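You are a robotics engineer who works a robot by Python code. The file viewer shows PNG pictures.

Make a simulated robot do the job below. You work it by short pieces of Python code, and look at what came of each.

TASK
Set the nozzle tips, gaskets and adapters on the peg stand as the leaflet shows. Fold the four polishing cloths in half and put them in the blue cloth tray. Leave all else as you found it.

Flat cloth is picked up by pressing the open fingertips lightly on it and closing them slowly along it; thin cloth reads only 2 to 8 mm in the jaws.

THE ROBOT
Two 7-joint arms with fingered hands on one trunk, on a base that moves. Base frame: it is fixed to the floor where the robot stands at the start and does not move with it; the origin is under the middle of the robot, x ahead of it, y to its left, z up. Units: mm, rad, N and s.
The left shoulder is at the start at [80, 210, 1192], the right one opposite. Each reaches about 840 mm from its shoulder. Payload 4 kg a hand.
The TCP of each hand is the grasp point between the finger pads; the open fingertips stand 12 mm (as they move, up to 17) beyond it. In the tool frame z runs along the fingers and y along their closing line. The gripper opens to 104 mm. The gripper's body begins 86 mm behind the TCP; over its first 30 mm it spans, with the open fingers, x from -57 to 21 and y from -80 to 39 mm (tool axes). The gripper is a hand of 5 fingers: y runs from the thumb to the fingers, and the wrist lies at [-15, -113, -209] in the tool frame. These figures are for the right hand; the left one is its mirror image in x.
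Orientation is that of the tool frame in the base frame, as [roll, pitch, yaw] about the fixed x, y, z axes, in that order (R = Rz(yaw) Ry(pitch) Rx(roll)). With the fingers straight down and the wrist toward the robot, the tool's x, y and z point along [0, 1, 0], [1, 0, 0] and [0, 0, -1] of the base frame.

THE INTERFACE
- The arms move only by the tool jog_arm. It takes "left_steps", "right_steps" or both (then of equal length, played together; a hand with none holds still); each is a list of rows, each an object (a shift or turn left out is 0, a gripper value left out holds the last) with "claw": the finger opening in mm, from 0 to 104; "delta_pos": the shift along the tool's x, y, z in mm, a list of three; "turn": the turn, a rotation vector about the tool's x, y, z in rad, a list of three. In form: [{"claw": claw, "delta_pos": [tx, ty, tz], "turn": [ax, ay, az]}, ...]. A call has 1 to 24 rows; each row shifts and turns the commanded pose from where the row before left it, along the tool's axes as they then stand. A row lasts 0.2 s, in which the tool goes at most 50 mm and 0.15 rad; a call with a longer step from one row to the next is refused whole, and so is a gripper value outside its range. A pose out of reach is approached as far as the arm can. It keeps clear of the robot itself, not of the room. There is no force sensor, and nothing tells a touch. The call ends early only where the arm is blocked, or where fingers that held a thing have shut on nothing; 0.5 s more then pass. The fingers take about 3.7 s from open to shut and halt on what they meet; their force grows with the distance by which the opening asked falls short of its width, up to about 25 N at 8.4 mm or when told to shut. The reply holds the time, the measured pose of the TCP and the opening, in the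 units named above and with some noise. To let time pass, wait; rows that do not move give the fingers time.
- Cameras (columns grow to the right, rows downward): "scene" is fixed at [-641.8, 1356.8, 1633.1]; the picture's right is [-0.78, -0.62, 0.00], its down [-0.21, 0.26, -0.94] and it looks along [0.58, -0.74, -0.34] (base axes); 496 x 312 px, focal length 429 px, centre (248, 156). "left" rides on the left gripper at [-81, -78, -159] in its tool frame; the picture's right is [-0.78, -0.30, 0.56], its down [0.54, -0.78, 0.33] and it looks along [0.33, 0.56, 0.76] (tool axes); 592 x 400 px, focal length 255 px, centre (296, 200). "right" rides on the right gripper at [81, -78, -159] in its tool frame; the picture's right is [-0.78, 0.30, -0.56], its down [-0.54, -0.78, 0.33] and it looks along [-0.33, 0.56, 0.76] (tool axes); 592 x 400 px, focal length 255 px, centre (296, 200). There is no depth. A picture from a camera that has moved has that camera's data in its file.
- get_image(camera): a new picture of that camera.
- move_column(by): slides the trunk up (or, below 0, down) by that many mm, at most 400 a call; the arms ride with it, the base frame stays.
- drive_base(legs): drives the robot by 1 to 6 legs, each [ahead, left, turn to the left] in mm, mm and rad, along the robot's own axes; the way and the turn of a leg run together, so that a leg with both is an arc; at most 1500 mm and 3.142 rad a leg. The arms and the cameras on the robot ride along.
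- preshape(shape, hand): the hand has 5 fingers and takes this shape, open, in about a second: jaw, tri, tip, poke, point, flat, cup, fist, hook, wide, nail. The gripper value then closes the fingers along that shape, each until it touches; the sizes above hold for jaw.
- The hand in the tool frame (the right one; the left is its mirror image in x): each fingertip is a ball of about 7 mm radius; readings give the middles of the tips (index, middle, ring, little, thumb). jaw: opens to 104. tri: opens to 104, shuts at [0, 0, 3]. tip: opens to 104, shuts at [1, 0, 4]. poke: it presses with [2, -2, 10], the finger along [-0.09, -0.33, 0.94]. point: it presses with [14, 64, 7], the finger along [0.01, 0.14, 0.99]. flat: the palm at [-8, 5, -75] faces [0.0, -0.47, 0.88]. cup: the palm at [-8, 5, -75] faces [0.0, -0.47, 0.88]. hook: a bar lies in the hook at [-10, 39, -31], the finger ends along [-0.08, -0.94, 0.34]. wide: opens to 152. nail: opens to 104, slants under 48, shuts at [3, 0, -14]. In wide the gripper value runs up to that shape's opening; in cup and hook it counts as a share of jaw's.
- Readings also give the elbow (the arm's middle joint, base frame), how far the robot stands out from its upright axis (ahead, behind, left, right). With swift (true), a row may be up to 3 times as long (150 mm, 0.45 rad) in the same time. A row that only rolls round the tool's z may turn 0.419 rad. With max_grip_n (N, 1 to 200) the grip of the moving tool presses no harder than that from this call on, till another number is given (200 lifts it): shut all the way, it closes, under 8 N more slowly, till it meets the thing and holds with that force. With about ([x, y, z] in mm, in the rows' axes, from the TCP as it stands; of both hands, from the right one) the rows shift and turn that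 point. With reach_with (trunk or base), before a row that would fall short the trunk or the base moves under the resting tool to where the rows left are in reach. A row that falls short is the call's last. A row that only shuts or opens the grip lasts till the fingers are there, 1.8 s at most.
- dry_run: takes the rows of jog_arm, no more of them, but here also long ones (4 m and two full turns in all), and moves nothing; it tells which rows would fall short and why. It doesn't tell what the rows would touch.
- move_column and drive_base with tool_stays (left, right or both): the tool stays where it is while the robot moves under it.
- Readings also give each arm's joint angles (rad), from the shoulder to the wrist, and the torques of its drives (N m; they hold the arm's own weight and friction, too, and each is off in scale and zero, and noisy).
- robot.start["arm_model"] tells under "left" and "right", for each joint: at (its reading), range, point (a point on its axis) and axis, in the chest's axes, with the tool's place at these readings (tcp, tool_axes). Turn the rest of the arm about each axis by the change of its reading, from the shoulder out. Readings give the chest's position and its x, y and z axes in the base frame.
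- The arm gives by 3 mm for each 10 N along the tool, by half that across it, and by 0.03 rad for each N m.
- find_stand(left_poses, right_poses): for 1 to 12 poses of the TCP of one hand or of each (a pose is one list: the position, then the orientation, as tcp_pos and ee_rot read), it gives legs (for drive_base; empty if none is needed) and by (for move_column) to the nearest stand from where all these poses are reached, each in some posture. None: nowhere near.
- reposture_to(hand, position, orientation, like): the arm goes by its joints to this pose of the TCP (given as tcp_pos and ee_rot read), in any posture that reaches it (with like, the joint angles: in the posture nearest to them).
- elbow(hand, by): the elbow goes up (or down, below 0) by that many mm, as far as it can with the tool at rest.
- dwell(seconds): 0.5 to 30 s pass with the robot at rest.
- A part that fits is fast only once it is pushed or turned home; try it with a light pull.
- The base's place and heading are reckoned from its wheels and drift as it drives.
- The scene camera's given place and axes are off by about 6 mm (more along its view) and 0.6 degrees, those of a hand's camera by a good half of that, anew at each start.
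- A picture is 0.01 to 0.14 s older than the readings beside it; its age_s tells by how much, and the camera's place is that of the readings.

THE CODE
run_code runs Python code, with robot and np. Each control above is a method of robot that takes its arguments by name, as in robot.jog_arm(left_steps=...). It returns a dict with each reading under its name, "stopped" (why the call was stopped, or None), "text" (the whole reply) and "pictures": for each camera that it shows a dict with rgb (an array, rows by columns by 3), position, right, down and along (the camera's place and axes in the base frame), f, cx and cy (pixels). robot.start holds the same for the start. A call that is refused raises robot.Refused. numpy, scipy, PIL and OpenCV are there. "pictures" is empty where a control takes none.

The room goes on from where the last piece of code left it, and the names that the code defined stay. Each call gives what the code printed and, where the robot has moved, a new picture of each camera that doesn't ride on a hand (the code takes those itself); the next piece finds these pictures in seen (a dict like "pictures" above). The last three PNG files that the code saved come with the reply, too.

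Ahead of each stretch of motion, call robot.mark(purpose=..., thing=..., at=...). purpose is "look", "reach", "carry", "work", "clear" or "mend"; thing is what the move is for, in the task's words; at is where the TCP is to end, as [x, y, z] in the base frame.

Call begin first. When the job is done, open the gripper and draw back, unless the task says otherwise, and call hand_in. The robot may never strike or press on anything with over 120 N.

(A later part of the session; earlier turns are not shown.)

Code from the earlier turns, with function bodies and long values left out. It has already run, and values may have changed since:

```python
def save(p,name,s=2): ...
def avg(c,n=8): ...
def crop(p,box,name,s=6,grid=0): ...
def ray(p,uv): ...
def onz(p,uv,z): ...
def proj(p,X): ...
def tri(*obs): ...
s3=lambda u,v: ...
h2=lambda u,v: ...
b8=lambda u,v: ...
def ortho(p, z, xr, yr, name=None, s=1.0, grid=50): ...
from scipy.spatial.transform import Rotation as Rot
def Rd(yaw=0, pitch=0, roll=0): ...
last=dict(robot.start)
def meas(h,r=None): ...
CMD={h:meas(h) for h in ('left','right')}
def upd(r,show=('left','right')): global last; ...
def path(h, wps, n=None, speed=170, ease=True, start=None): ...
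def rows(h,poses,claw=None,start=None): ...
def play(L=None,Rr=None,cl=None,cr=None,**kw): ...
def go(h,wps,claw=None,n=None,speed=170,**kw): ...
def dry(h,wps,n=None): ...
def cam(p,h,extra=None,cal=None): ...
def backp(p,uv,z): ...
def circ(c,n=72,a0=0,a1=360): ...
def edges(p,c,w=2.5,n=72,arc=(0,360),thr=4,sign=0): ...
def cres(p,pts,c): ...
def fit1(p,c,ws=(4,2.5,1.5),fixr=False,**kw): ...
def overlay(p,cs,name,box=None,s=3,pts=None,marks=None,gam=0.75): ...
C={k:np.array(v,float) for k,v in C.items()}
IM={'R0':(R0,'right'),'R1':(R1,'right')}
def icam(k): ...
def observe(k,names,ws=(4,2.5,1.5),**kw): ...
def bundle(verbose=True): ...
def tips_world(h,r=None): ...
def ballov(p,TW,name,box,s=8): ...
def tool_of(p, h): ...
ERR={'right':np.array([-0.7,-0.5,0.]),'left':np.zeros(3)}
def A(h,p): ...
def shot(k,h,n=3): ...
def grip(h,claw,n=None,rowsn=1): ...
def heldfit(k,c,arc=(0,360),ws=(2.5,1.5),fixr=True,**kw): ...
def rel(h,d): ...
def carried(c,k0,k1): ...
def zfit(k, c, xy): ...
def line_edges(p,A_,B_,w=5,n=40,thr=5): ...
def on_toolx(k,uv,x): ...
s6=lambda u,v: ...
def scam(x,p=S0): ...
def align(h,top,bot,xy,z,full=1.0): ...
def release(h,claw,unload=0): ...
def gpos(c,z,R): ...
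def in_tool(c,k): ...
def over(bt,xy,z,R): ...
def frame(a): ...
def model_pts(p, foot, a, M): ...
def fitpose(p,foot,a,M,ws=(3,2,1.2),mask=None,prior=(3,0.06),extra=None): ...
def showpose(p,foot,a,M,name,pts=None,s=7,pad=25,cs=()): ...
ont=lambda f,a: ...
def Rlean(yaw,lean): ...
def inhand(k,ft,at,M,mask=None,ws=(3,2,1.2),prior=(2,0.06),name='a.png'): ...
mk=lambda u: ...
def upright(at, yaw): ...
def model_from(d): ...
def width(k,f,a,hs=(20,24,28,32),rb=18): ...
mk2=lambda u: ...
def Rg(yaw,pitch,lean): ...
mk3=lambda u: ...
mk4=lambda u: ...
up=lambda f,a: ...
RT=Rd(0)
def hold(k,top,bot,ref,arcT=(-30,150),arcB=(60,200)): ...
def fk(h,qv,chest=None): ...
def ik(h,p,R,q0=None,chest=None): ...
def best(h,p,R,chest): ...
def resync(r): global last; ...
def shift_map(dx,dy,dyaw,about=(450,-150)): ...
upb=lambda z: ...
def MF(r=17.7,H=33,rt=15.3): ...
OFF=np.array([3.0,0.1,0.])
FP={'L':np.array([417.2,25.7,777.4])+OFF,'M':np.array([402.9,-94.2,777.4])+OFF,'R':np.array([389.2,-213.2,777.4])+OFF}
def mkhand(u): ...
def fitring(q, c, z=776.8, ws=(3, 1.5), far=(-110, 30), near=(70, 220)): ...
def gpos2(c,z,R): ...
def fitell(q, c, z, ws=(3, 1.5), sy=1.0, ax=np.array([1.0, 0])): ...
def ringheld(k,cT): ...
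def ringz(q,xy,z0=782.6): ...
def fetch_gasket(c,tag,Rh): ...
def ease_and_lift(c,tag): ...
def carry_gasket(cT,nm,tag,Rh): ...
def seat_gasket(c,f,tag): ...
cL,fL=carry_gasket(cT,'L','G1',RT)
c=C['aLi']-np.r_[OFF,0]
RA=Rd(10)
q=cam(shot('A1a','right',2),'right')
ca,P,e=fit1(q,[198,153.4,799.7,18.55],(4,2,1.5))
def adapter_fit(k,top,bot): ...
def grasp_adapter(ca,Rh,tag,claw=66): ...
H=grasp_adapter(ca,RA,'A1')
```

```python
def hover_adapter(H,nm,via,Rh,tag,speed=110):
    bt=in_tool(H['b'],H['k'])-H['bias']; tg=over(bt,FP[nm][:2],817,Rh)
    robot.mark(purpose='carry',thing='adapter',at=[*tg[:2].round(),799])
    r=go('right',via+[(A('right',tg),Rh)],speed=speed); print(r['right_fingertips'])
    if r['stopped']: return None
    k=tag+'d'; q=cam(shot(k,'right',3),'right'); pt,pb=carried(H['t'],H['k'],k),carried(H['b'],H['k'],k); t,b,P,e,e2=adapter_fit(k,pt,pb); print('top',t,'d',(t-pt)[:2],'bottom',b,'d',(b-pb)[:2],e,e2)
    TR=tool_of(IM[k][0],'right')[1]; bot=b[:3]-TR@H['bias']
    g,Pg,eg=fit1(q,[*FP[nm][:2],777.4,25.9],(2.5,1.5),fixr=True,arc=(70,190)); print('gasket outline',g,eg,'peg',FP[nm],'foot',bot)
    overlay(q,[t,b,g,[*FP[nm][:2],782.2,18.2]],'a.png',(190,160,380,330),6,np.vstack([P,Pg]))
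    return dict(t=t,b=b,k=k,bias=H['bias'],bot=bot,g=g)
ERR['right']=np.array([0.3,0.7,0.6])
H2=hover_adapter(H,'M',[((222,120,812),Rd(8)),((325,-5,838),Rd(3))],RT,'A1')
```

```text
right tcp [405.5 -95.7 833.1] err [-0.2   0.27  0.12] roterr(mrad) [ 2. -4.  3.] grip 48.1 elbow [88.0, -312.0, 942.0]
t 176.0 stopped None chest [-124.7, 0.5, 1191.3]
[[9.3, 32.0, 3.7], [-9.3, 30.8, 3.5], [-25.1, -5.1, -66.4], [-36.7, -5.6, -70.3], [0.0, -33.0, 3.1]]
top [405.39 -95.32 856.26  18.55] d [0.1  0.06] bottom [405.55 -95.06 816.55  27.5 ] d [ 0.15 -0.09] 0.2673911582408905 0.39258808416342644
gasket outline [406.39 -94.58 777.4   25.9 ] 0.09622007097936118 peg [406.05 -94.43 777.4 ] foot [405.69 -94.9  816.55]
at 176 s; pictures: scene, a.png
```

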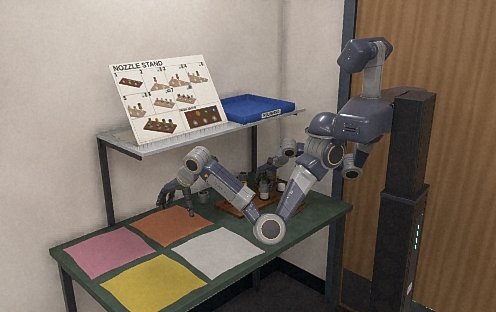

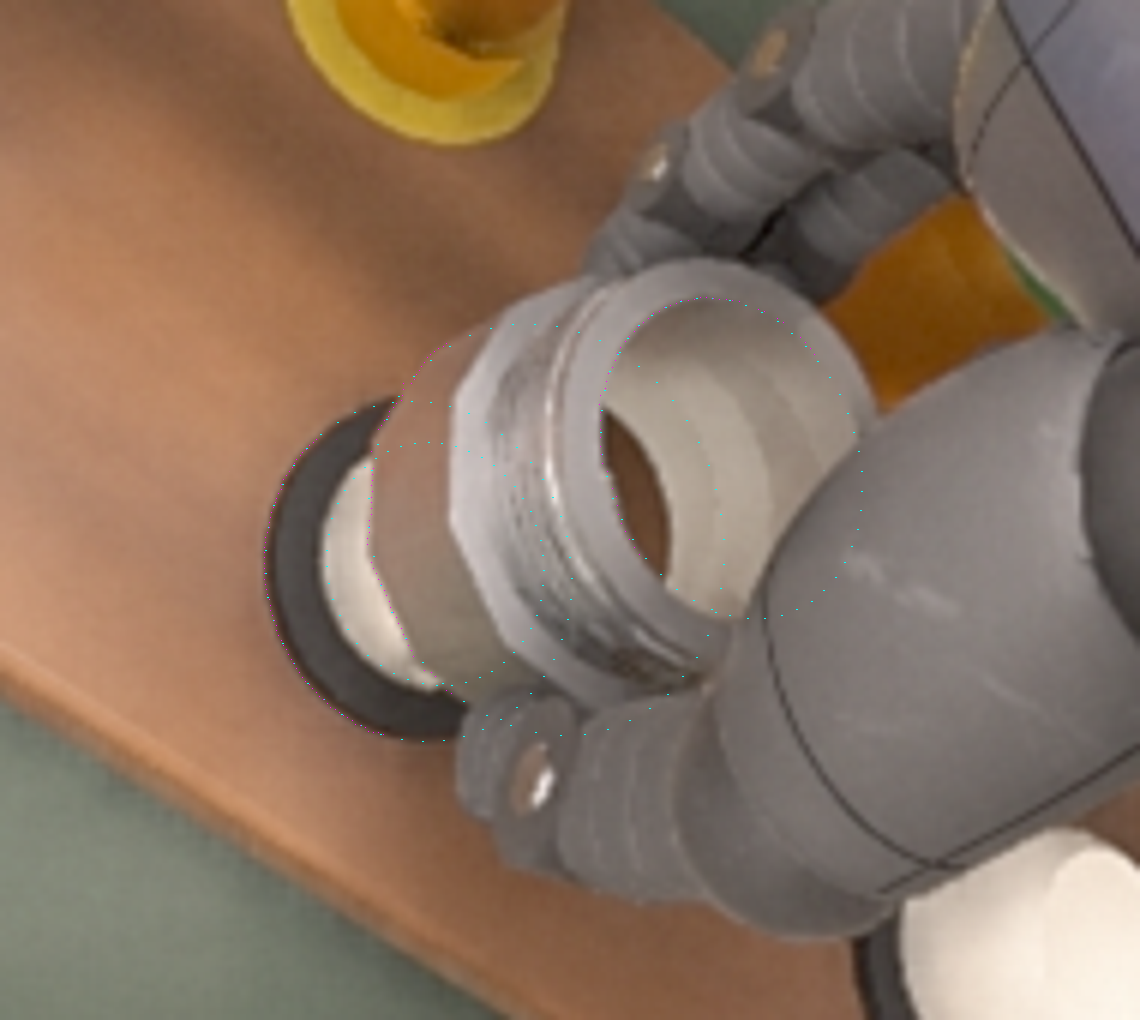

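```python
print(ERR)
p=shot('tmp','right',3); save(p,'a.png',2)
s=avg('scene',4); save(s,'b.png',2)
```

```text
{'right': array([0.3, 0.7, 0.6]), 'left': array([0., 0., 0.])}
at 176 s; pictures: a.png, b.png
```

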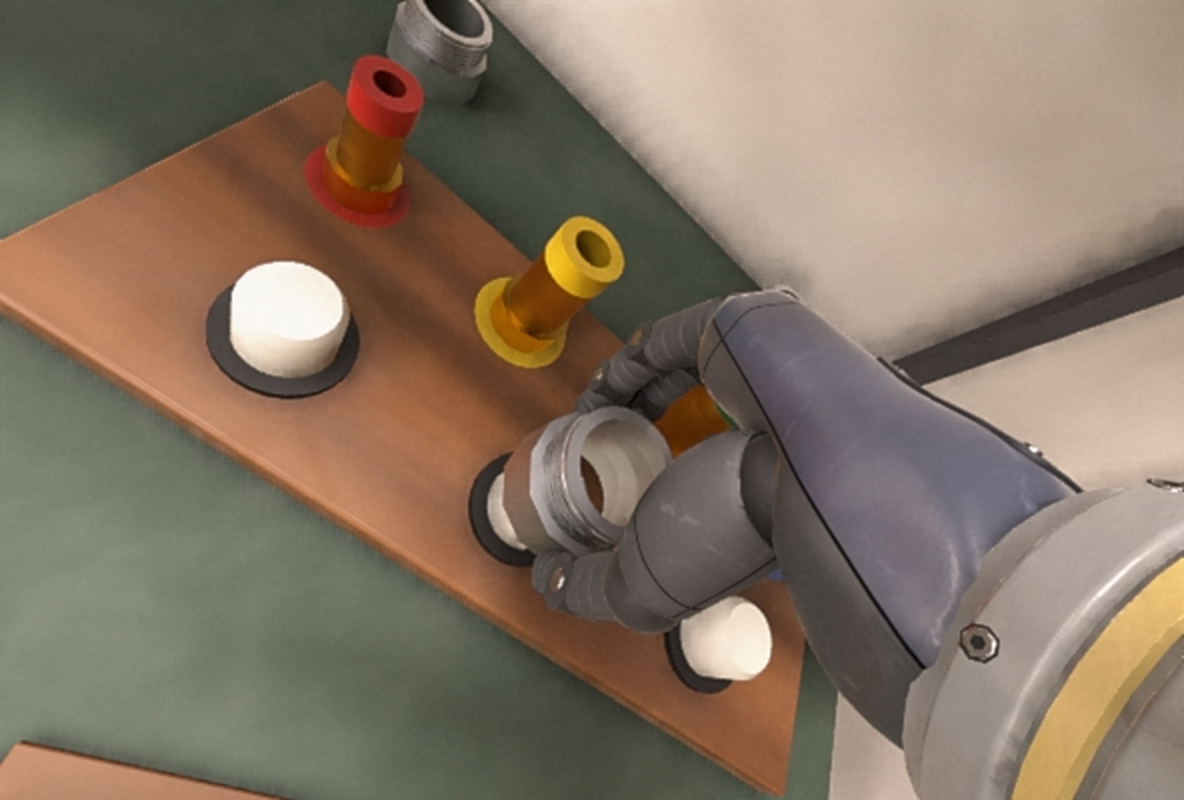

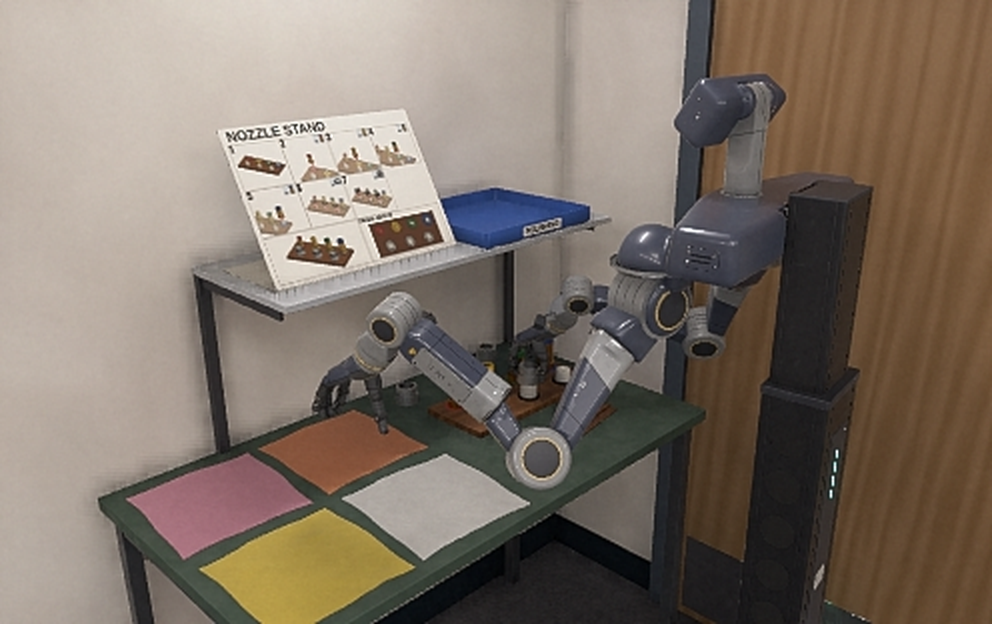

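```python
robot.mark(purpose='carry',thing='adapter',at=[406,-95,799])
r=go('right',[(rel('right',(0.45,0.45,-3)),None),(rel('right',(0.45,0.45,-16)),None)],n=6); print(r['right_fingertips'])
k='A1e'; shot(k,'right',2); pt,pb=carried(H2['t'],H2['k'],k),carried(H2['b'],H2['k'],k); t,b,P,e,e2=adapter_fit(k,pt,pb); print(t-pt,b-pb,e,e2)
overlay(cam(IM[k][0],'right'),[pt,pb],'a.png',(190,160,380,330),6,P)
```

```text
right tcp [405.9 -94.4 817.1] err [-0.25  1.12  0.12] roterr(mrad) [ 0. -4.  3.] grip 48.1 elbow [81.0, -309.0, 938.0]
t 177.5 stopped None chest [-124.7, 0.5, 1191.2]
[[9.3, 32.0, 3.7], [-9.3, 30.8, 3.5], [-25.1, -5.1, -66.4], [-36.7, -5.6, -70.3], [0.0, -33.0, 3.1]]
[0.13 0.23 0.   0.  ] [-0.33  0.03  0.    0.  ] 0.3410831590404836 0.35303045072431133
at 178 s; pictures: scene, a.png
```

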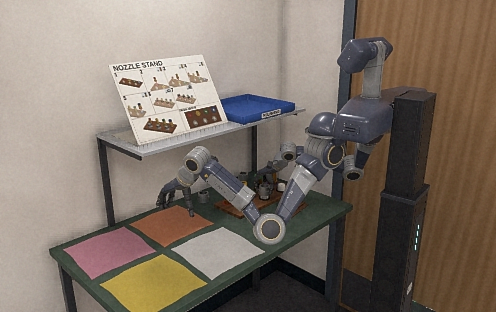

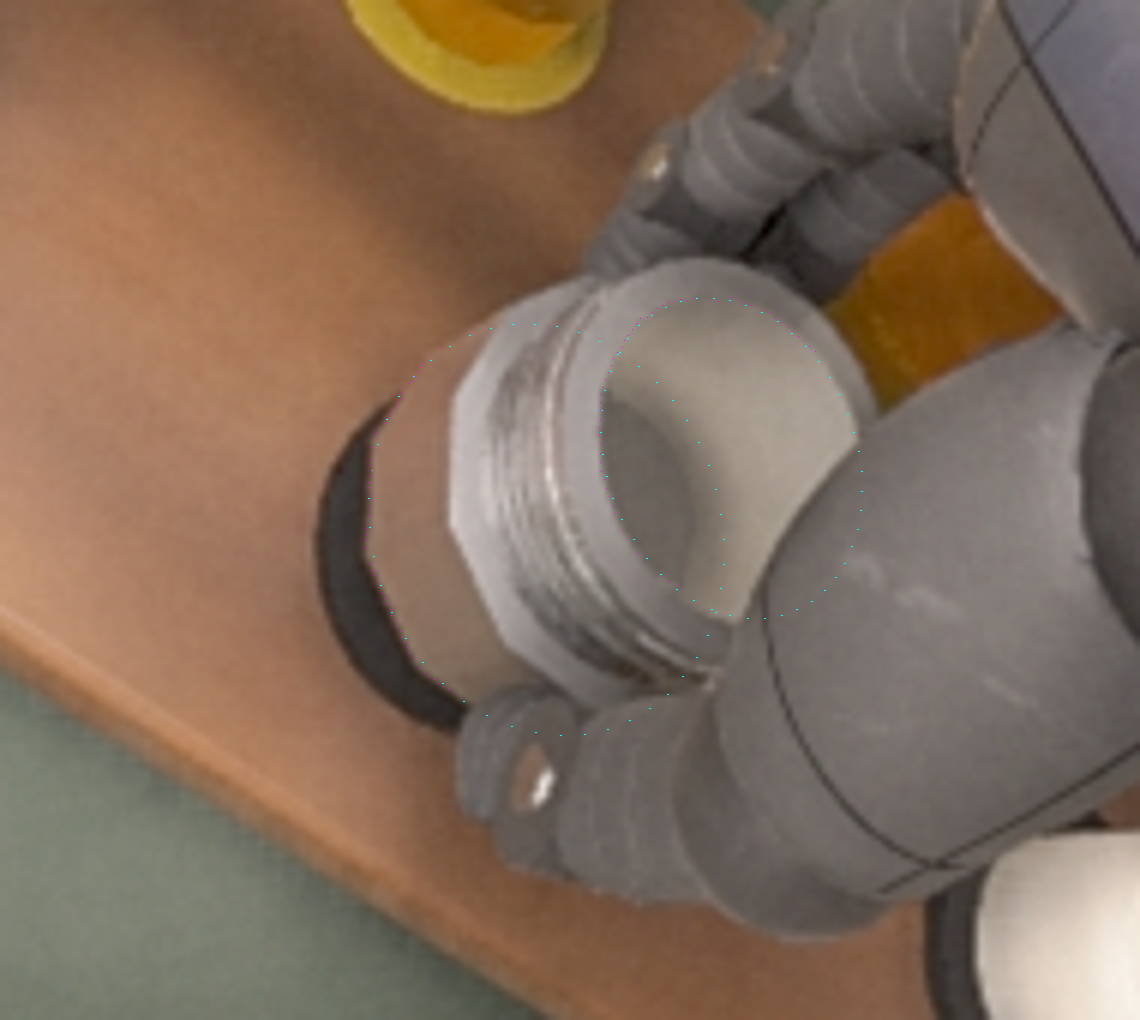

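```python
r=go('right',[(rel('right',(0,0,-19.2)),None)],n=5); print(r['right_fingertips'])
k='A1f'; shot(k,'right',2); pt,pb=carried(H2['t'],H2['k'],k),carried(H2['b'],H2['k'],k); t,b,P,e,e2=adapter_fit(k,pt,pb); print(t,b,t-pt,b-pb,e,e2)
overlay(cam(IM[k][0],'right'),[pt,pb],'a.png',(190,160,380,330),6,P)
```

```text
right tcp [405.9 -94.5 798.8] err [-0.25  1.02  1.02] roterr(mrad) [ 0. -4.  3.] grip 48.1 elbow [75.0, -309.0, 936.0]
t 178.8 stopped None chest [-125.0, 0.5, 1192.0]
[[9.3, 32.0, 3.7], [-9.3, 30.8, 3.5], [-25.1, -5.1, -66.4], [-36.7, -5.6, -70.3], [0.0, -33.0, 3.1]]
[406.18 -93.9  822.02  18.55] [405.84 -94.18 782.31  27.5 ] [0.53 0.21 0.   0.  ] [ 0.02 -0.31  0.    0.  ] 0.30878831551659963 0.32286899933130125
at 179 s; pictures: scene, a.png
```

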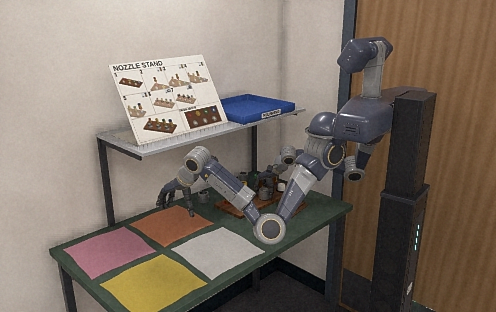

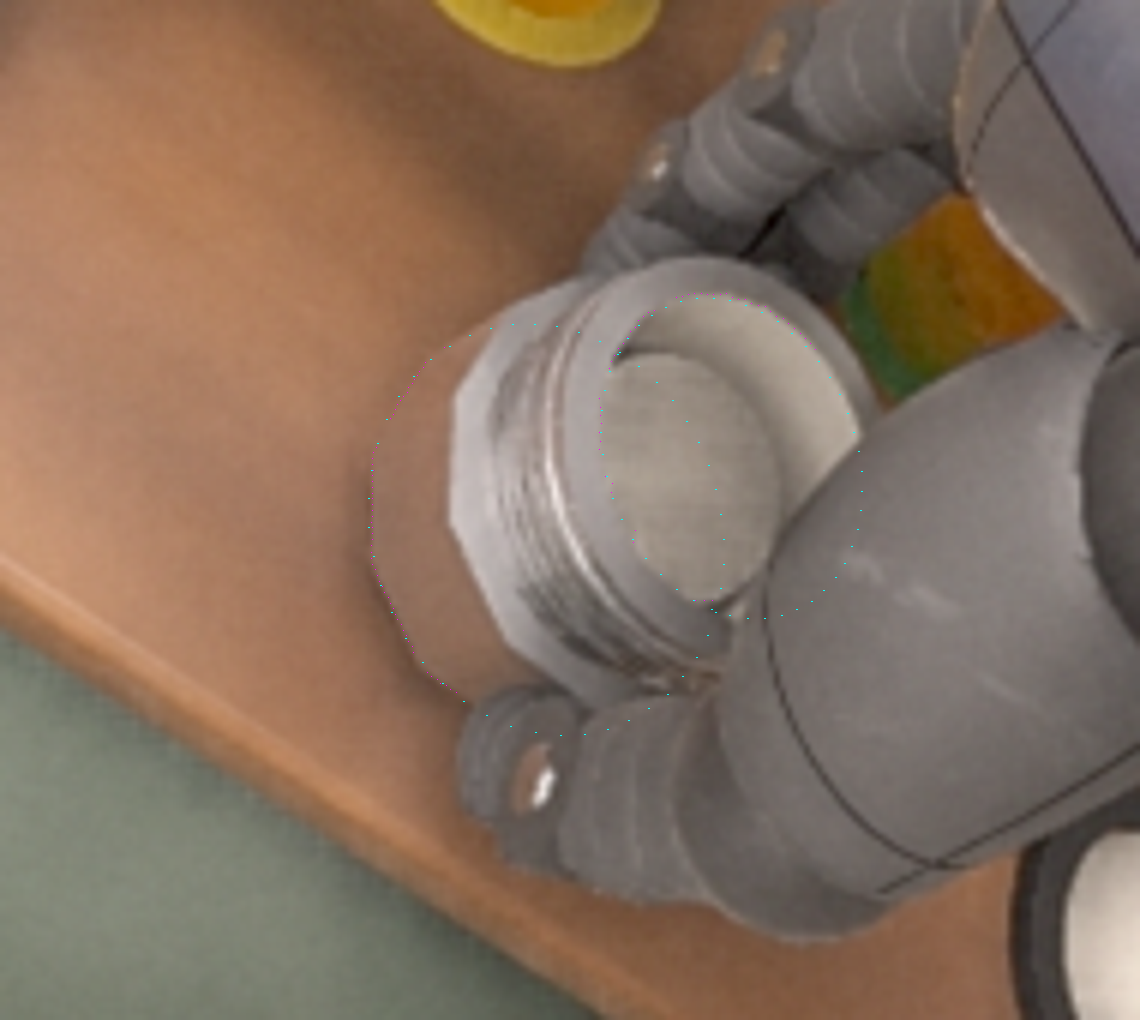

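```python
print(CMD['right'][0], last['right_tcp_pos'], last['time_s'])
for k in C: print(k,np.round(C[k],1))
def pose6(p,R): return [*map(float,p),*map(float,Rot.from_matrix(R).as_euler('xyz'))]
r=robot.find_stand(right_poses=[pose6((638,-230,776),RT),pose6((638,68,776),RT),pose6((638,-230,882),RT),pose6((392,-214,799),RT),pose6((420,25,799),RT),pose6((392,-214,882),RT)])
print(r['text'])
```

```text
[406.15 -95.52 797.78] [405.9, -94.5, 798.8] 178.8
dR [508.1  45.5 777.4  23.6]
dY [496.7 -54.  777.3  26.6]
dG [ 485.2 -153.4  777.4   28.9]
dB [ 473.8 -253.1  777.3   31.7]
tRi [ 588.2 -138.3  819.6    6.1]
tYi [ 670.6 -119.2  827.5    9.2]
aLi [638.2  68.4 799.6  18.6]
aLo [638.2  68.4 799.6  23.6]
aRi [ 638.7 -227.8  799.5   18.5]
pY [499.  -52.9 811.    5.5]
pG [ 487.6 -153.9  813.     8.5]
fM [407.  -95.9 811.   15. ]
fR [ 395.  -210.9  811.    15. ]
tGi [284.9 154.8 835.6  11.7]
aNi [198.5 153.7 799.6  18.6]
sR [507.6  45.7 837.6   6.1]
sY [498.2 -54.3 845.1   9.2]
g1i [251.2 -23.8 775.2  18.6]
g1o [251.5 -24.1 774.7  26.4]
g2o [255.1 -89.1 775.3  26. ]
g3o [ 258.  -154.5  775.3   26.2]
legs: [[150.0, 75.0, 0.0]]
by: -100.0
at 179 s; pictures: scene
```

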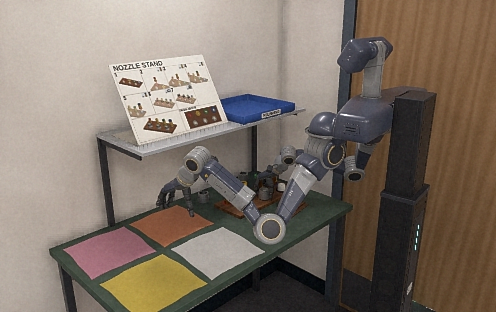

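```python
P6={'aR':(638,-230,776),'aRup':(638,-230,882),'aL':(638,68,776),'aLup':(638,68,862),'pR':(392,-214,799),'pRup':(392,-214,882),'pL':(420,25,799),'pLup':(420,25,862)}
for ch in [(-55,111,1191),(-25,111,1191),(-25,111,1140),(0,111,1191),(-25,150,1191)]:
    print(ch)
    for k,p in P6.items():
        out=[]
        for R in ([RT] if k[0]=='p' else [RT,Rd(25),Rd(0,12)]):
            e,mg,x,el=best('right',p,R,np.array(ch,float)); out.append((round(e,1),round(mg,2),np.round(el).astype(int).tolist()))
        print('  ',k,out)
```

```text
(-55, 111, 1191)
   aR [(np.float64(0.0), np.float64(0.56), [228, -255, 1037]), (np.float64(0.0), np.float64(0.22), [255, -228, 1050]), (np.float64(0.0), np.float64(0.77), [191, -279, 1018])]
   aRup [(np.float64(0.0), np.float64(0.8), [227, -283, 1069]), (np.float64(0.0), np.float64(0.56), [242, -267, 1073]), (np.float64(0.0), np.float64(1.01), [189, -302, 1044])]
   aL [(np.float64(0.0), np.float64(0.55), [287, -120, 1049]), (np.float64(0.0), np.float64(0.5), [282, -134, 1043]), (np.float64(0.0), np.float64(0.75), [268, -146, 1023])]
   aLup [(np.float64(0.0), np.float64(0.76), [297, -143, 1075]), (np.float64(0.0), np.float64(0.72), [291, -160, 1070]), (np.float64(0.0), np.float64(0.96), [278, -167, 1048])]
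   pR [(np.float64(0.0), np.float64(0.68), [20, -129, 892])]
   pRup [(np.float64(0.0), np.float64(0.4), [21, -267, 942])]
   pL [(np.float64(0.0), np.float64(0.68), [139, -232, 947])]
   pLup [(np.float64(0.0), np.float64(0.51), [173, -241, 973])]
(-25, 111, 1191)
   aR [(np.float64(0.0), np.float64(0.78), [228, -277, 1024]), (np.float64(0.0), np.float64(0.54), [245, -259, 1024]), (np.float64(0.0), np.float64(0.94), [191, -293, 1008])]
   aRup [(np.float64(0.0), np.float64(0.99), [231, -300, 1056]), (np.float64(0.0), np.float64(0.78), [243, -289, 1056]), (np.float64(0.0), np.float64(1.0), [192, -289, 1003])]
   aL [(np.float64(0.0), np.float64(0.77), [304, -146, 1033]), (np.float64(0.0), np.float64(0.74), [299, -165, 1031]), (np.float64(0.0), np.float64(0.93), [282, -164, 1007])]
   aLup [(np.float64(0.0), np.float64(0.89), [316, -163, 1061]), (np.float64(0.0), np.float64(0.92), [309, -184, 1058]), (np.float64(0.0), np.float64(0.97), [295, -181, 1033])]
   pR [(np.float64(0.0), np.float64(0.67), [37, -93, 891])]
   pRup [(np.float64(0.0), np.float64(0.44), [53, -174, 900])]
   pL [(np.float64(0.0), np.float64(0.64), [151, -239, 944])]
   pLup [(np.float64(0.0), np.float64(0.45), [183, -241, 960])]
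(-25, 111, 1140)
   aR [(np.float64(0.0), np.float64(0.9), [227, -290, 987]), (np.float64(0.0), np.float64(0.68), [241, -276, 986]), (np.float64(0.0), np.float64(1.0), [186, -283, 943])]
   aRup [(np.float64(0.0), np.float64(0.89), [238, -307, 1025]), (np.float64(0.0), np.float64(0.83), [248, -297, 1025]), (np.float64(0.0), np.float64(1.01), [202, -298, 971])]
   aL [(np.float64(0.0), np.float64(0.89), [311, -158, 997]), (np.float64(0.0), np.float64(0.86), [304, -178, 995]), (np.float64(0.0), np.float64(1.05), [289, -176, 970])]
   aLup [(np.float64(0.0), np.float64(0.79), [324, -168, 1031]), (np.float64(0.0), np.float64(0.95), [317, -188, 1027]), (np.float64(0.0), np.float64(0.87), [306, -186, 1003])]
   pR [(np.float64(0.0), np.float64(0.52), [46, -136, 842])]
   pRup [(np.float64(0.0), np.float64(0.38), [50, -287, 905])]
   pL [(np.float64(0.0), np.float64(0.49), [175, -239, 903])]
   pLup [(np.float64(0.0), np.float64(0.32), [220, -245, 937])]
(0, 111, 1191)
   aR [(np.float64(0.0), np.float64(0.93), [229, -290, 1014]), (np.float64(0.0), np.float64(0.72), [242, -275, 1011]), (np.float64(0.0), np.float64(0.92), [186, -281, 977])]
   aRup [(np.float64(0.0), np.float64(0.96), [235, -311, 1046]), (np.float64(0.0), np.float64(0.9), [245, -302, 1045]), (np.float64(0.0), np.float64(0.92), [195, -292, 992])]
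   aL [(np.float64(0.0), np.float64(0.92), [318, -162, 1021]), (np.float64(0.0), np.float64(0.89), [312, -184, 1022]), (np.float64(0.0), np.float64(1.05), [292, -176, 995])]
   aLup [(np.float64(0.0), np.float64(0.83), [332, -177, 1050]), (np.float64(0.0), np.float64(1.02), [323, -199, 1049]), (np.float64(0.0), np.float64(0.9), [309, -191, 1022])]
   pR [(np.float64(0.0), np.float64(0.61), [52, -68, 893])]
   pRup [(np.float64(0.0), np.float64(0.39), [70, -140, 893])]
   pL [(np.float64(0.0), np.float64(0.65), [54, -104, 891])]
   pLup [(np.float64(0.0), np.float64(0.41), [190, -239, 950])]
(-25, 150, 1191)
   aR [(np.float64(0.0), np.float64(0.69), [227, -242, 1026]), (np.float64(0.0), np.float64(0.38), [254, -220, 1035]), (np.float64(0.0), np.float64(0.86), [188, -258, 1009])]
   aRup [(np.float64(0.0), np.float64(0.91), [226, -267, 1059]), (np.float64(0.0), np.float64(0.67), [245, -253, 1062]), (np.float64(0.0), np.float64(0.98), [189, -253, 1005])]
   aL [(np.float64(0.0), np.float64(0.84), [294, -135, 1027]), (np.float64(0.0), np.float64(0.78), [288, -150, 1027]), (np.float64(0.0), np.float64(0.99), [266, -151, 1000])]
   aLup [(np.float64(0.0), np.float64(0.9), [305, -152, 1055]), (np.float64(0.0), np.float64(0.96), [297, -168, 1054]), (np.float64(0.0), np.float64(0.99), [280, -168, 1027])]
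   pR [(np.float64(0.0), np.float64(0.64), [47, -77, 891])]
   pRup [(np.float64(0.0), np.float64(0.4), [48, -165, 909])]
   pL [(np.float64(0.0), np.float64(0.68), [43, -73, 891])]
   pLup [(np.float64(0.0), np.float64(0.51), [152, -222, 958])]
at 179 s; pictures: none, as the robot has not moved
```

```python
robot.mark(purpose='clear',thing='adapter',at=[406,-95,880])
r=release('right',64)
r=go('right',[(rel('right',(0,0,40)),None),(rel('right',(0,0,82)),None)],speed=150)
q=cam(shot('preDrive','right',4),'right')
old={}
for k in ['dR','dY']:
    c,P,e=fit1(q,C[k],(2.5,1.5),fixr=True,arc=(70,220)); old[k]=c; print(k,c,e,len(P))
c,P,e=fit1(q,[*FP['L'][:2],782.2,25.9],(2.5,1.5),fixr=True); print('gL',c,e)
c2,P2,e=fit1(q,[*FP['M'][:2],822,18.55],(2.5,1.5),fixr=True); print('aM',c2,e)
overlay(q,[c,c2,old['dR'],old['dY']],'a.png',None,2,np.vstack([P,P2]))
```

```text
right tcp [406.  -94.3 798.6] err [-0.15  1.22  0.82] roterr(mrad) [ 2. -4.  3.] grip 64.7 elbow [75.0, -309.0, 936.0]
t 180.3 stopped None chest [-124.9, 0.6, 1191.9]
right tcp [406.1 -94.1 880.6] err [-0.05  1.42  0.82] roterr(mrad) [ 2. -4.  3.] grip 64.7 elbow [112.0, -316.0, 960.0]
t 181.7 stopped None chest [-124.8, 0.6, 1192.0]
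dR [508.44  45.23 777.37  23.56] 0.20937770938822256 71
dY [496.69 -54.41 777.33  26.59] 0.12018821228977522 72
gL [419.38  24.51 782.2   25.9 ] 0.2715570611001954
aM [405.8  -93.86 822.    18.55] 0.287119792139003
at 182 s; pictures: scene, a.png
```

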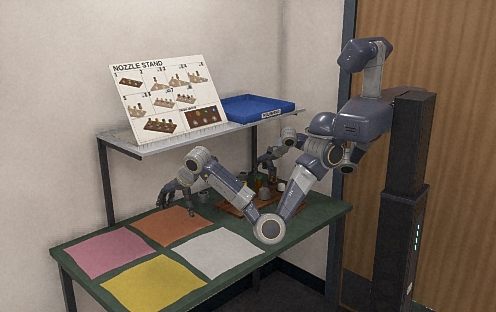

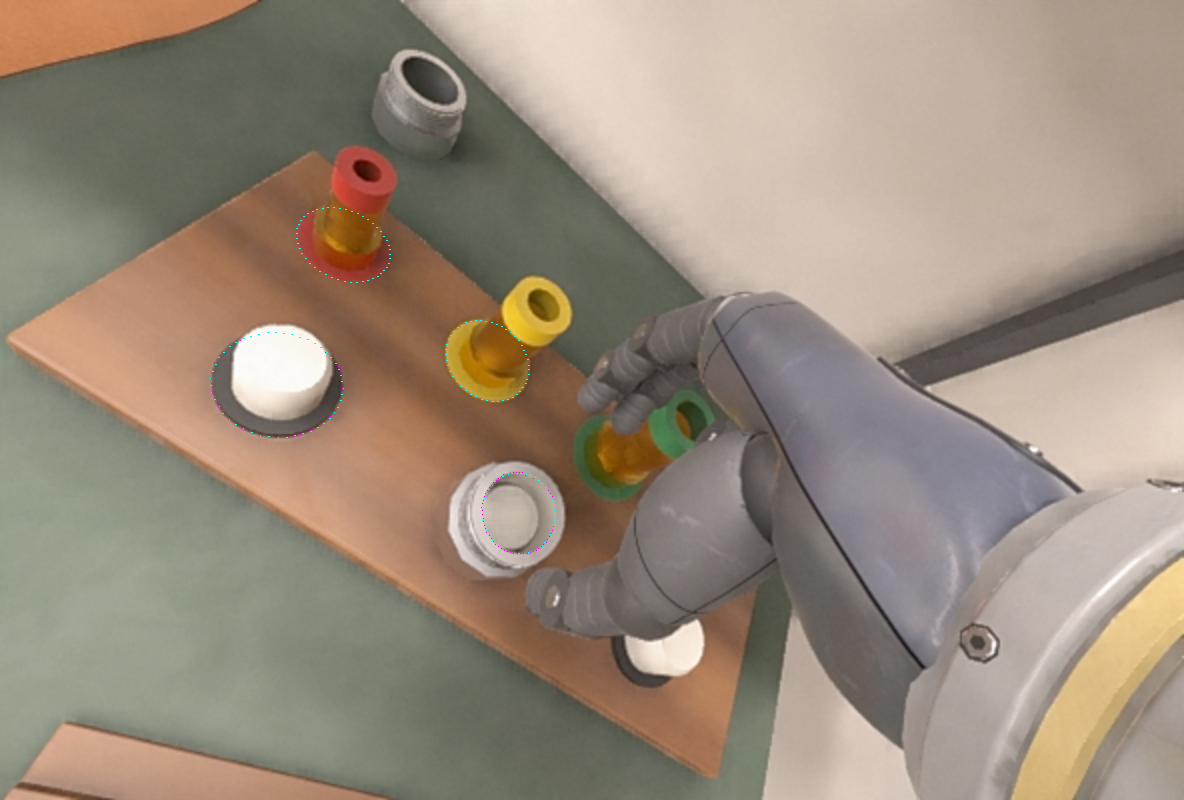

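```python
robot.mark(purpose='reach',thing='adapter',at=[638,68,776])
r=robot.drive_base(legs=[[70,110,0]]); E0=dict(ERR); resync(r)
q=cam(shot('postDrive','right',4),'right')
cs=[];PP=[]
for k,c0 in [('dR',old['dR']),('dY',old['dY']),('gL',[419.38,24.51,782.2,25.9]),('aM',[405.8,-93.86,822.,18.55]),('aL',C['aLi'])]:
    c,P,e=fit1(q,c0,(5,3,1.5),fixr=True); print(k,c,c-np.array(c0),e,len(P)); cs.append(c);PP.append(P)
overlay(q,cs,'a.png',None,2,np.vstack(PP))
```

```text
base [-56.2, 112.4, 0.005] stopped None L [418.1, 586.3, 968.5] [-3.14, 0.002, 1.573] R [476.5, 15.6, 880.4] [3.138, 0.0, 1.574] chest [-54.5, 110.3, 1192.0]
dR [506.21  42.97 777.37  23.56] [-2.23 -2.27  0.    0.  ] 0.23501196578362862 56
dY [495.08 -56.56 777.33  26.59] [-1.6  -2.15  0.    0.  ] 0.2183804070683984 37
gL [418.42  23.75 782.2   25.9 ] [-0.96 -0.76  0.    0.  ] 0.2708485789511225 54
aM [409.73 -95.81 822.    18.55] [ 3.93 -1.95  0.    0.  ] 0.3339988242204925 25
aL [636.52  66.03 799.6   18.59] [-1.68 -2.37  0.    0.  ] 0.1161207114821045 72
at 184 s; pictures: scene, a.png
```

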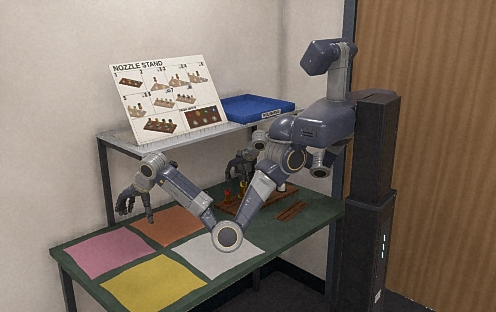

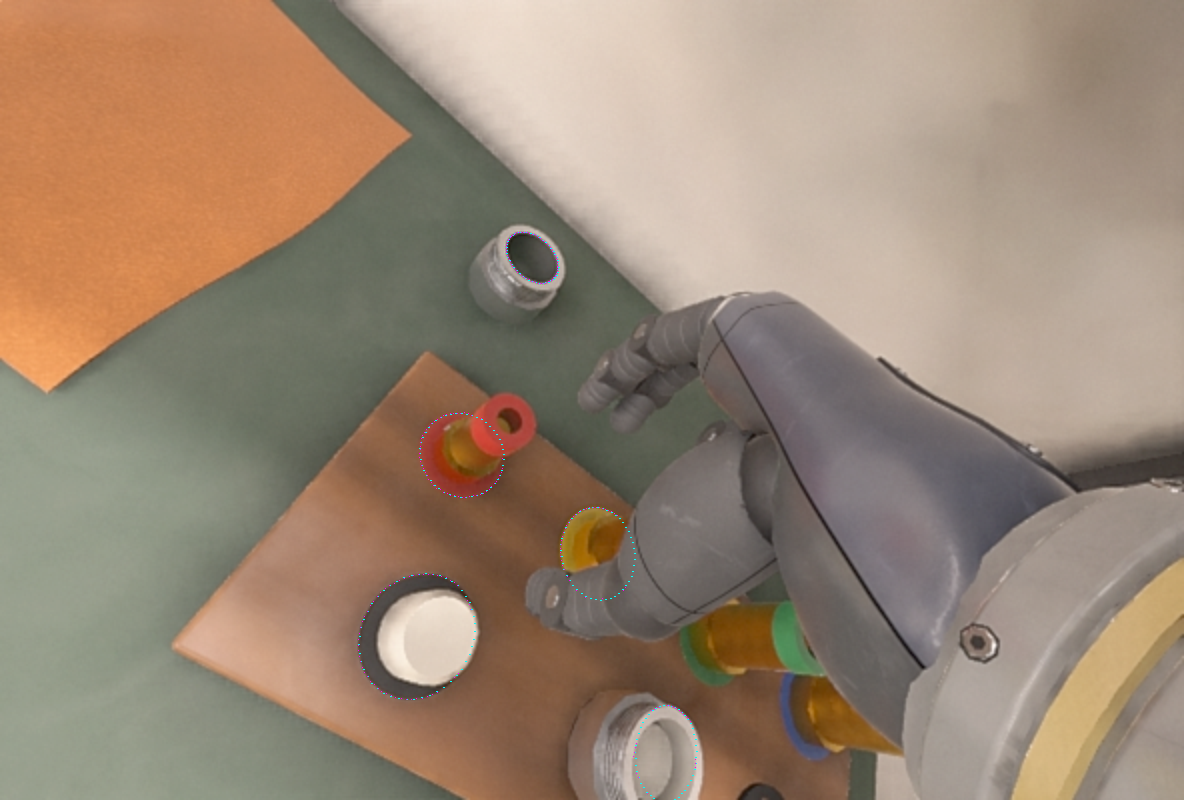

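```python
off=np.array([-1.8,-2.2])
for k in C: C[k]=np.array(C[k],float); C[k][:2]+=off
for k in FP: FP[k][:2]+=off
ca=np.array([636.52,66.03,799.7,18.55])
ERR['right']=np.zeros(3)
r=go('right',[((560,42,874),RT),((625,63,845),RT),((ca[0]-0.6,ca[1],818),RT)],claw=66,speed=160)
ERR['right']=meas('right')[0]-CMD['right'][0]
q=cam(shot('A2a','right',3),'right'); ca,P,e=fit1(q,ca,(3,1.5),fixr=True); print(ca,e,len(P))
overlay(q,[ca,np.r_[ca[:2],760,27.5]],'a.png',(150,100,420,370),4,P)
```

```text
right tcp [636.3  66.4 818.1] err [0.38 0.37 0.1 ] roterr(mrad) [ 2. -4.  3.] grip 66.1 elbow [273.0, -123.0, 1027.0]
t 185.4 stopped None chest [-54.0, 110.4, 1192.6]
[636.77  65.65 799.7   18.55] 0.26279555075910777 72
at 185 s; pictures: scene, a.png
```

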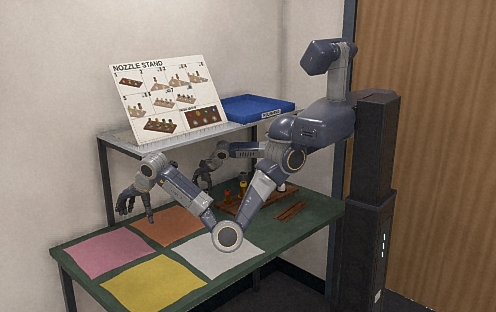

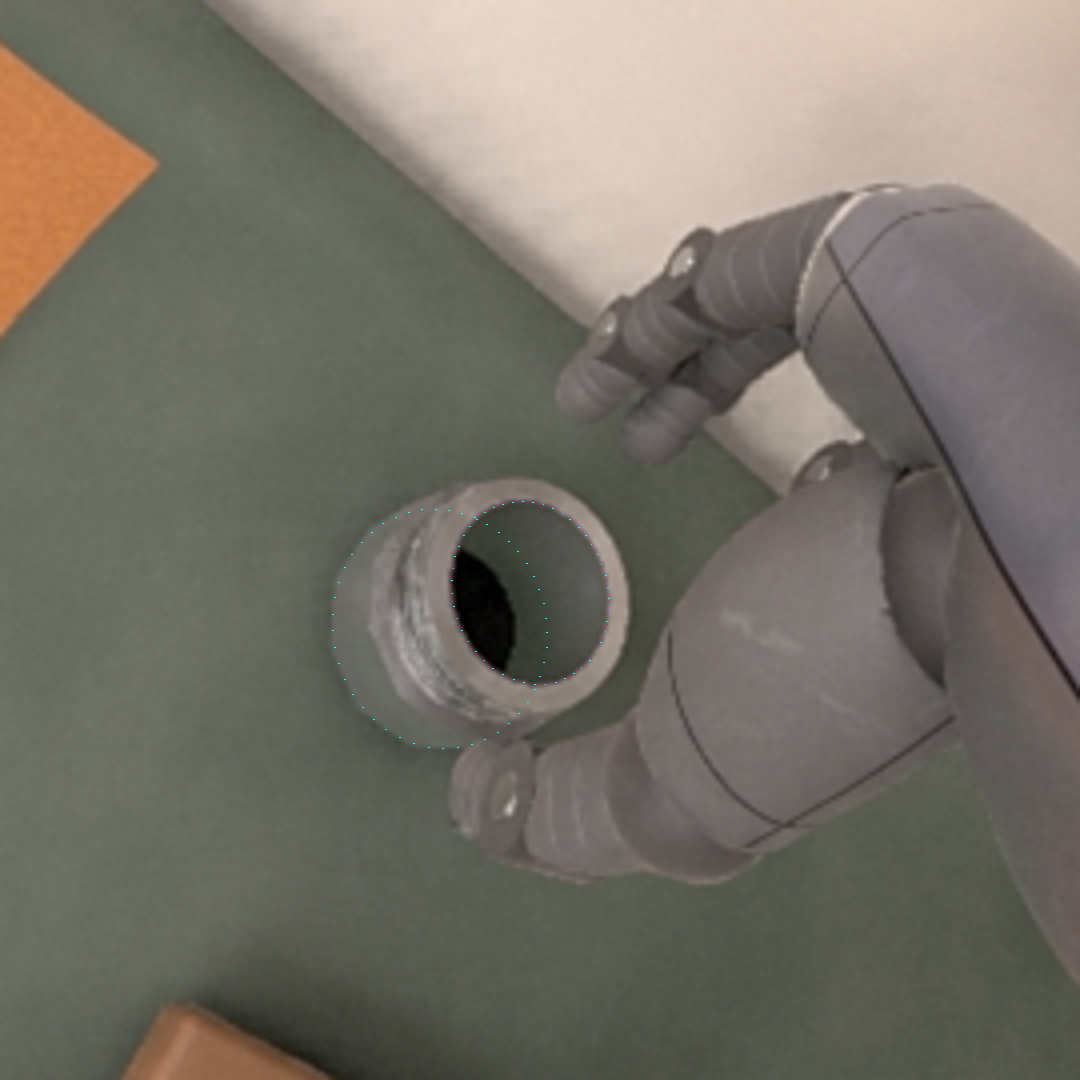

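```python
H=grasp_adapter(ca,RT,'A2'); print(H)
```

```text
right tcp [636.5  65.4 775.9] err [ 0.71  0.12 -0.2 ] roterr(mrad) [ 0. -4.  3.] grip 66.1 elbow [268.0, -113.0, 1019.0]
t 186.7 stopped None chest [-53.9, 110.6, 1192.6]
[636.96  65.84 799.7   18.55] [636.73  65.77 760.    27.5 ] 0.24188717440197127 0.3275146576601289 [  0.47   0.54 -23.71]
right tcp [636.5  65.3 776.5] err [0.71 0.02 0.4 ] roterr(mrad) [ 0. -6.  3.] grip 47.3 elbow [268.0, -113.0, 1019.0]
t 188.4 stopped None chest [-54.0, 110.5, 1192.6]
[[8.7, 31.2, 4.0], [-7.9, 31.7, 3.4], [-26.1, -6.7, -61.1], [-36.0, -8.9, -67.3], [-0.6, -33.3, 2.8]]
right tcp [636.2  64.9 786.2] err [ 0.41 -0.38  0.1 ] roterr(mrad) [ 0. -6.  2.] grip 47.3 elbow [268.0, -116.0, 1019.0]
t 189.4 stopped None chest [-53.8, 110.5, 1192.6]
[[8.9, 29.9, 3.6], [-7.8, 30.2, 4.1], [-24.4, -5.8, -65.1], [-37.4, -5.9, -70.7], [-0.2, -33.8, 3.4]]
top d [-1.22 -0.22] bottom d [-1.15  0.13] 0.2343306494949867 0.3352692968671097
{'t': array([635.29,  65.  , 809.85,  18.55]), 'b': array([635.17,  65.29, 770.15,  27.5 ]), 'k': 'A2c', 'bias': array([-0.08, -0.23, -0.  ])}
at 189 s; pictures: scene, a.png
```

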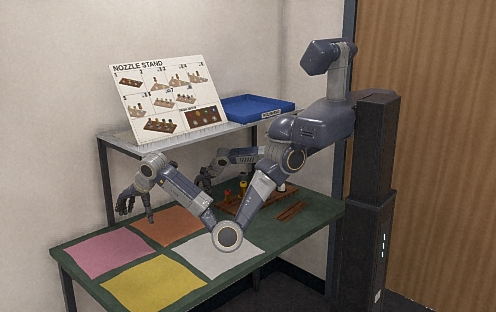

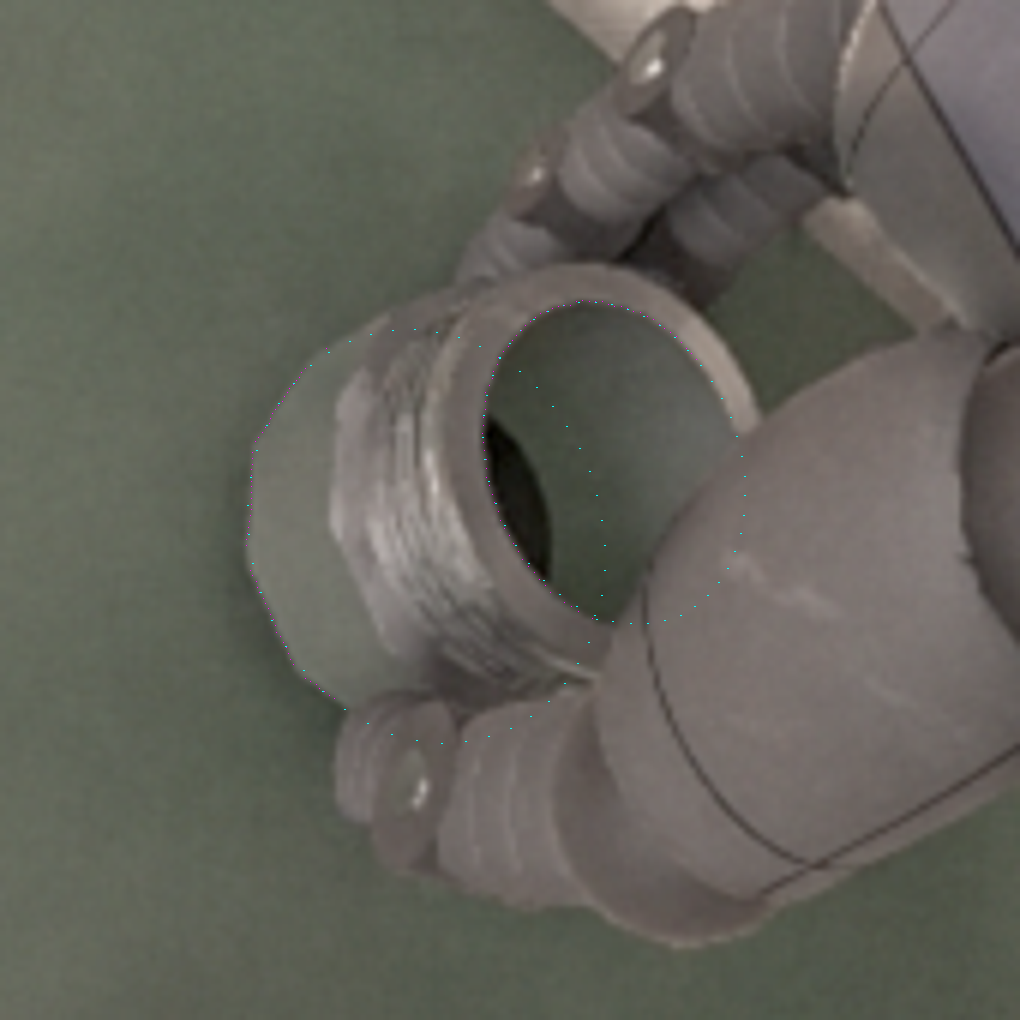

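```python
H2=hover_adapter(H,'L',[((628,63,825),RT),((585,55,863),RT),((505,40,867),RT),((440,27,862),RT)],RT,'A2',speed=105); print(H2)
```

```text
right tcp [418.5  22.1 833.3] err [0.04 0.4  0.41] roterr(mrad) [ 2. -4.  3.] grip 47.3 elbow [114.0, -196.0, 922.0]
t 192.8 stopped None chest [-54.8, 110.2, 1192.0]
[[8.9, 29.9, 3.6], [-7.7, 30.9, 3.9], [-25.0, -4.5, -65.0], [-37.4, -5.9, -70.7], [-0.2, -33.8, 3.4]]
top [417.89  21.93 857.17  18.55] d [ 0.31 -0.31] bottom [417.78  22.3  817.47  27.5 ] d [ 0.35 -0.24] 0.24447594003704276 0.33950293810103244
gasket outline [418.96  23.21 777.4   25.9 ] 0.10790147547968515 peg [418.07  22.62 777.4 ] foot [418.01  22.38 817.47]
{'t': array([417.89,  21.93, 857.17,  18.55]), 'b': array([417.78,  22.3 , 817.47,  27.5 ]), 'k': 'A2d', 'bias': array([-0.08, -0.23, -0.  ]), 'bot': array([418.01,  22.38, 817.47]), 'g': array([418.96,  23.21, 777.4 ,  25.9 ])}
at 193 s; pictures: scene, a.png
```

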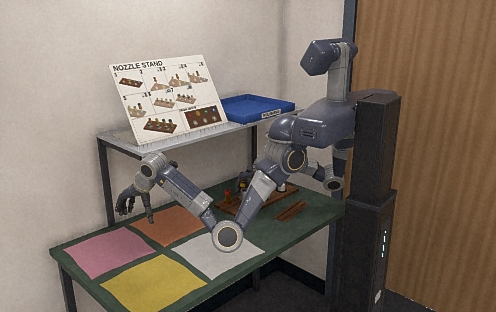

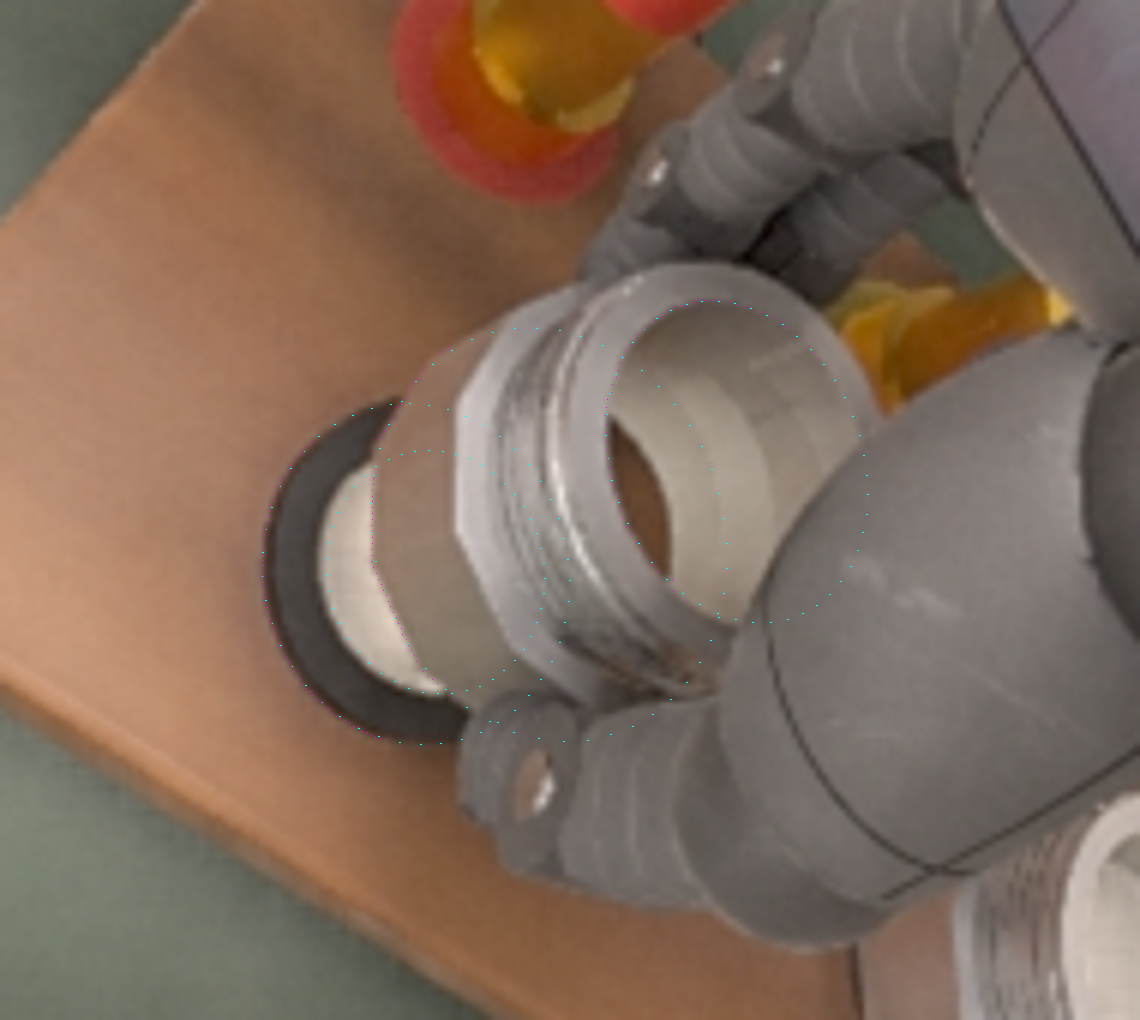

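```python
def seat_adapter(H2,d,tag):
    tot=H2['bot'][2]-782.2+0.6
    r=go('right',[(rel('right',(d[0],d[1],-3)),None),(rel('right',(d[0],d[1],-16)),None)],n=6)
    k=tag+'e'; shot(k,'right',2); pt,pb=carried(H2['t'],H2['k'],k),carried(H2['b'],H2['k'],k); t,b,P,e,e2=adapter_fit(k,pt,pb); print(t-pt,b-pb,e,e2)
    ez=meas('right')[0][2]-CMD['right'][0][2]
    if ez>1.8 or np.abs((t-pt)[:2]).max()>1.0 or np.abs((b-pb)[:2]).max()>1.0:
        overlay(cam(IM[k][0],'right'),[pt,pb],'a.png',(190,160,380,330),6,P); return False
    r=go('right',[(rel('right',(0,0,-(tot-16))),None)],n=5)
    k=tag+'f'; shot(k,'right',2); pt,pb=carried(H2['t'],H2['k'],k),carried(H2['b'],H2['k'],k); t,b,P,e,e2=adapter_fit(k,pt,pb); print(t,b,t-pt,b-pb,e,e2)
    overlay(cam(IM[k][0],'right'),[pt,pb],'a.png',(190,160,380,330),6,P); return True
print(seat_adapter(H2,(0.5,0.8),'A2'))
```

```text
right tcp [419.2  22.7 816.9] err [0.24 0.2  0.01] roterr(mrad) [ 0. -4.  3.] grip 47.3 elbow [105.0, -192.0, 918.0]
t 194.3 stopped None chest [-54.7, 110.2, 1192.0]
[-0.06  0.08  0.    0.  ] [-0.43  0.15  0.    0.  ] 0.25040557970810273 0.3466295822326192
right tcp [419.4  22.5 798.1] err [0.44 0.   1.08] roterr(mrad) [ 2. -6.  3.] grip 47.6 elbow [96.0, -191.0, 915.0]
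t 195.7 stopped None chest [-55.3, 110.3, 1192.1]
[419.27  22.68 821.75  18.55] [419.07  23.28 782.05  27.5 ] [0.39 0.24 0.   0.  ] [0.24 0.47 0.   0.  ] 0.26326008843364584 0.36694429072986373
True
at 196 s; pictures: scene, a.png
```

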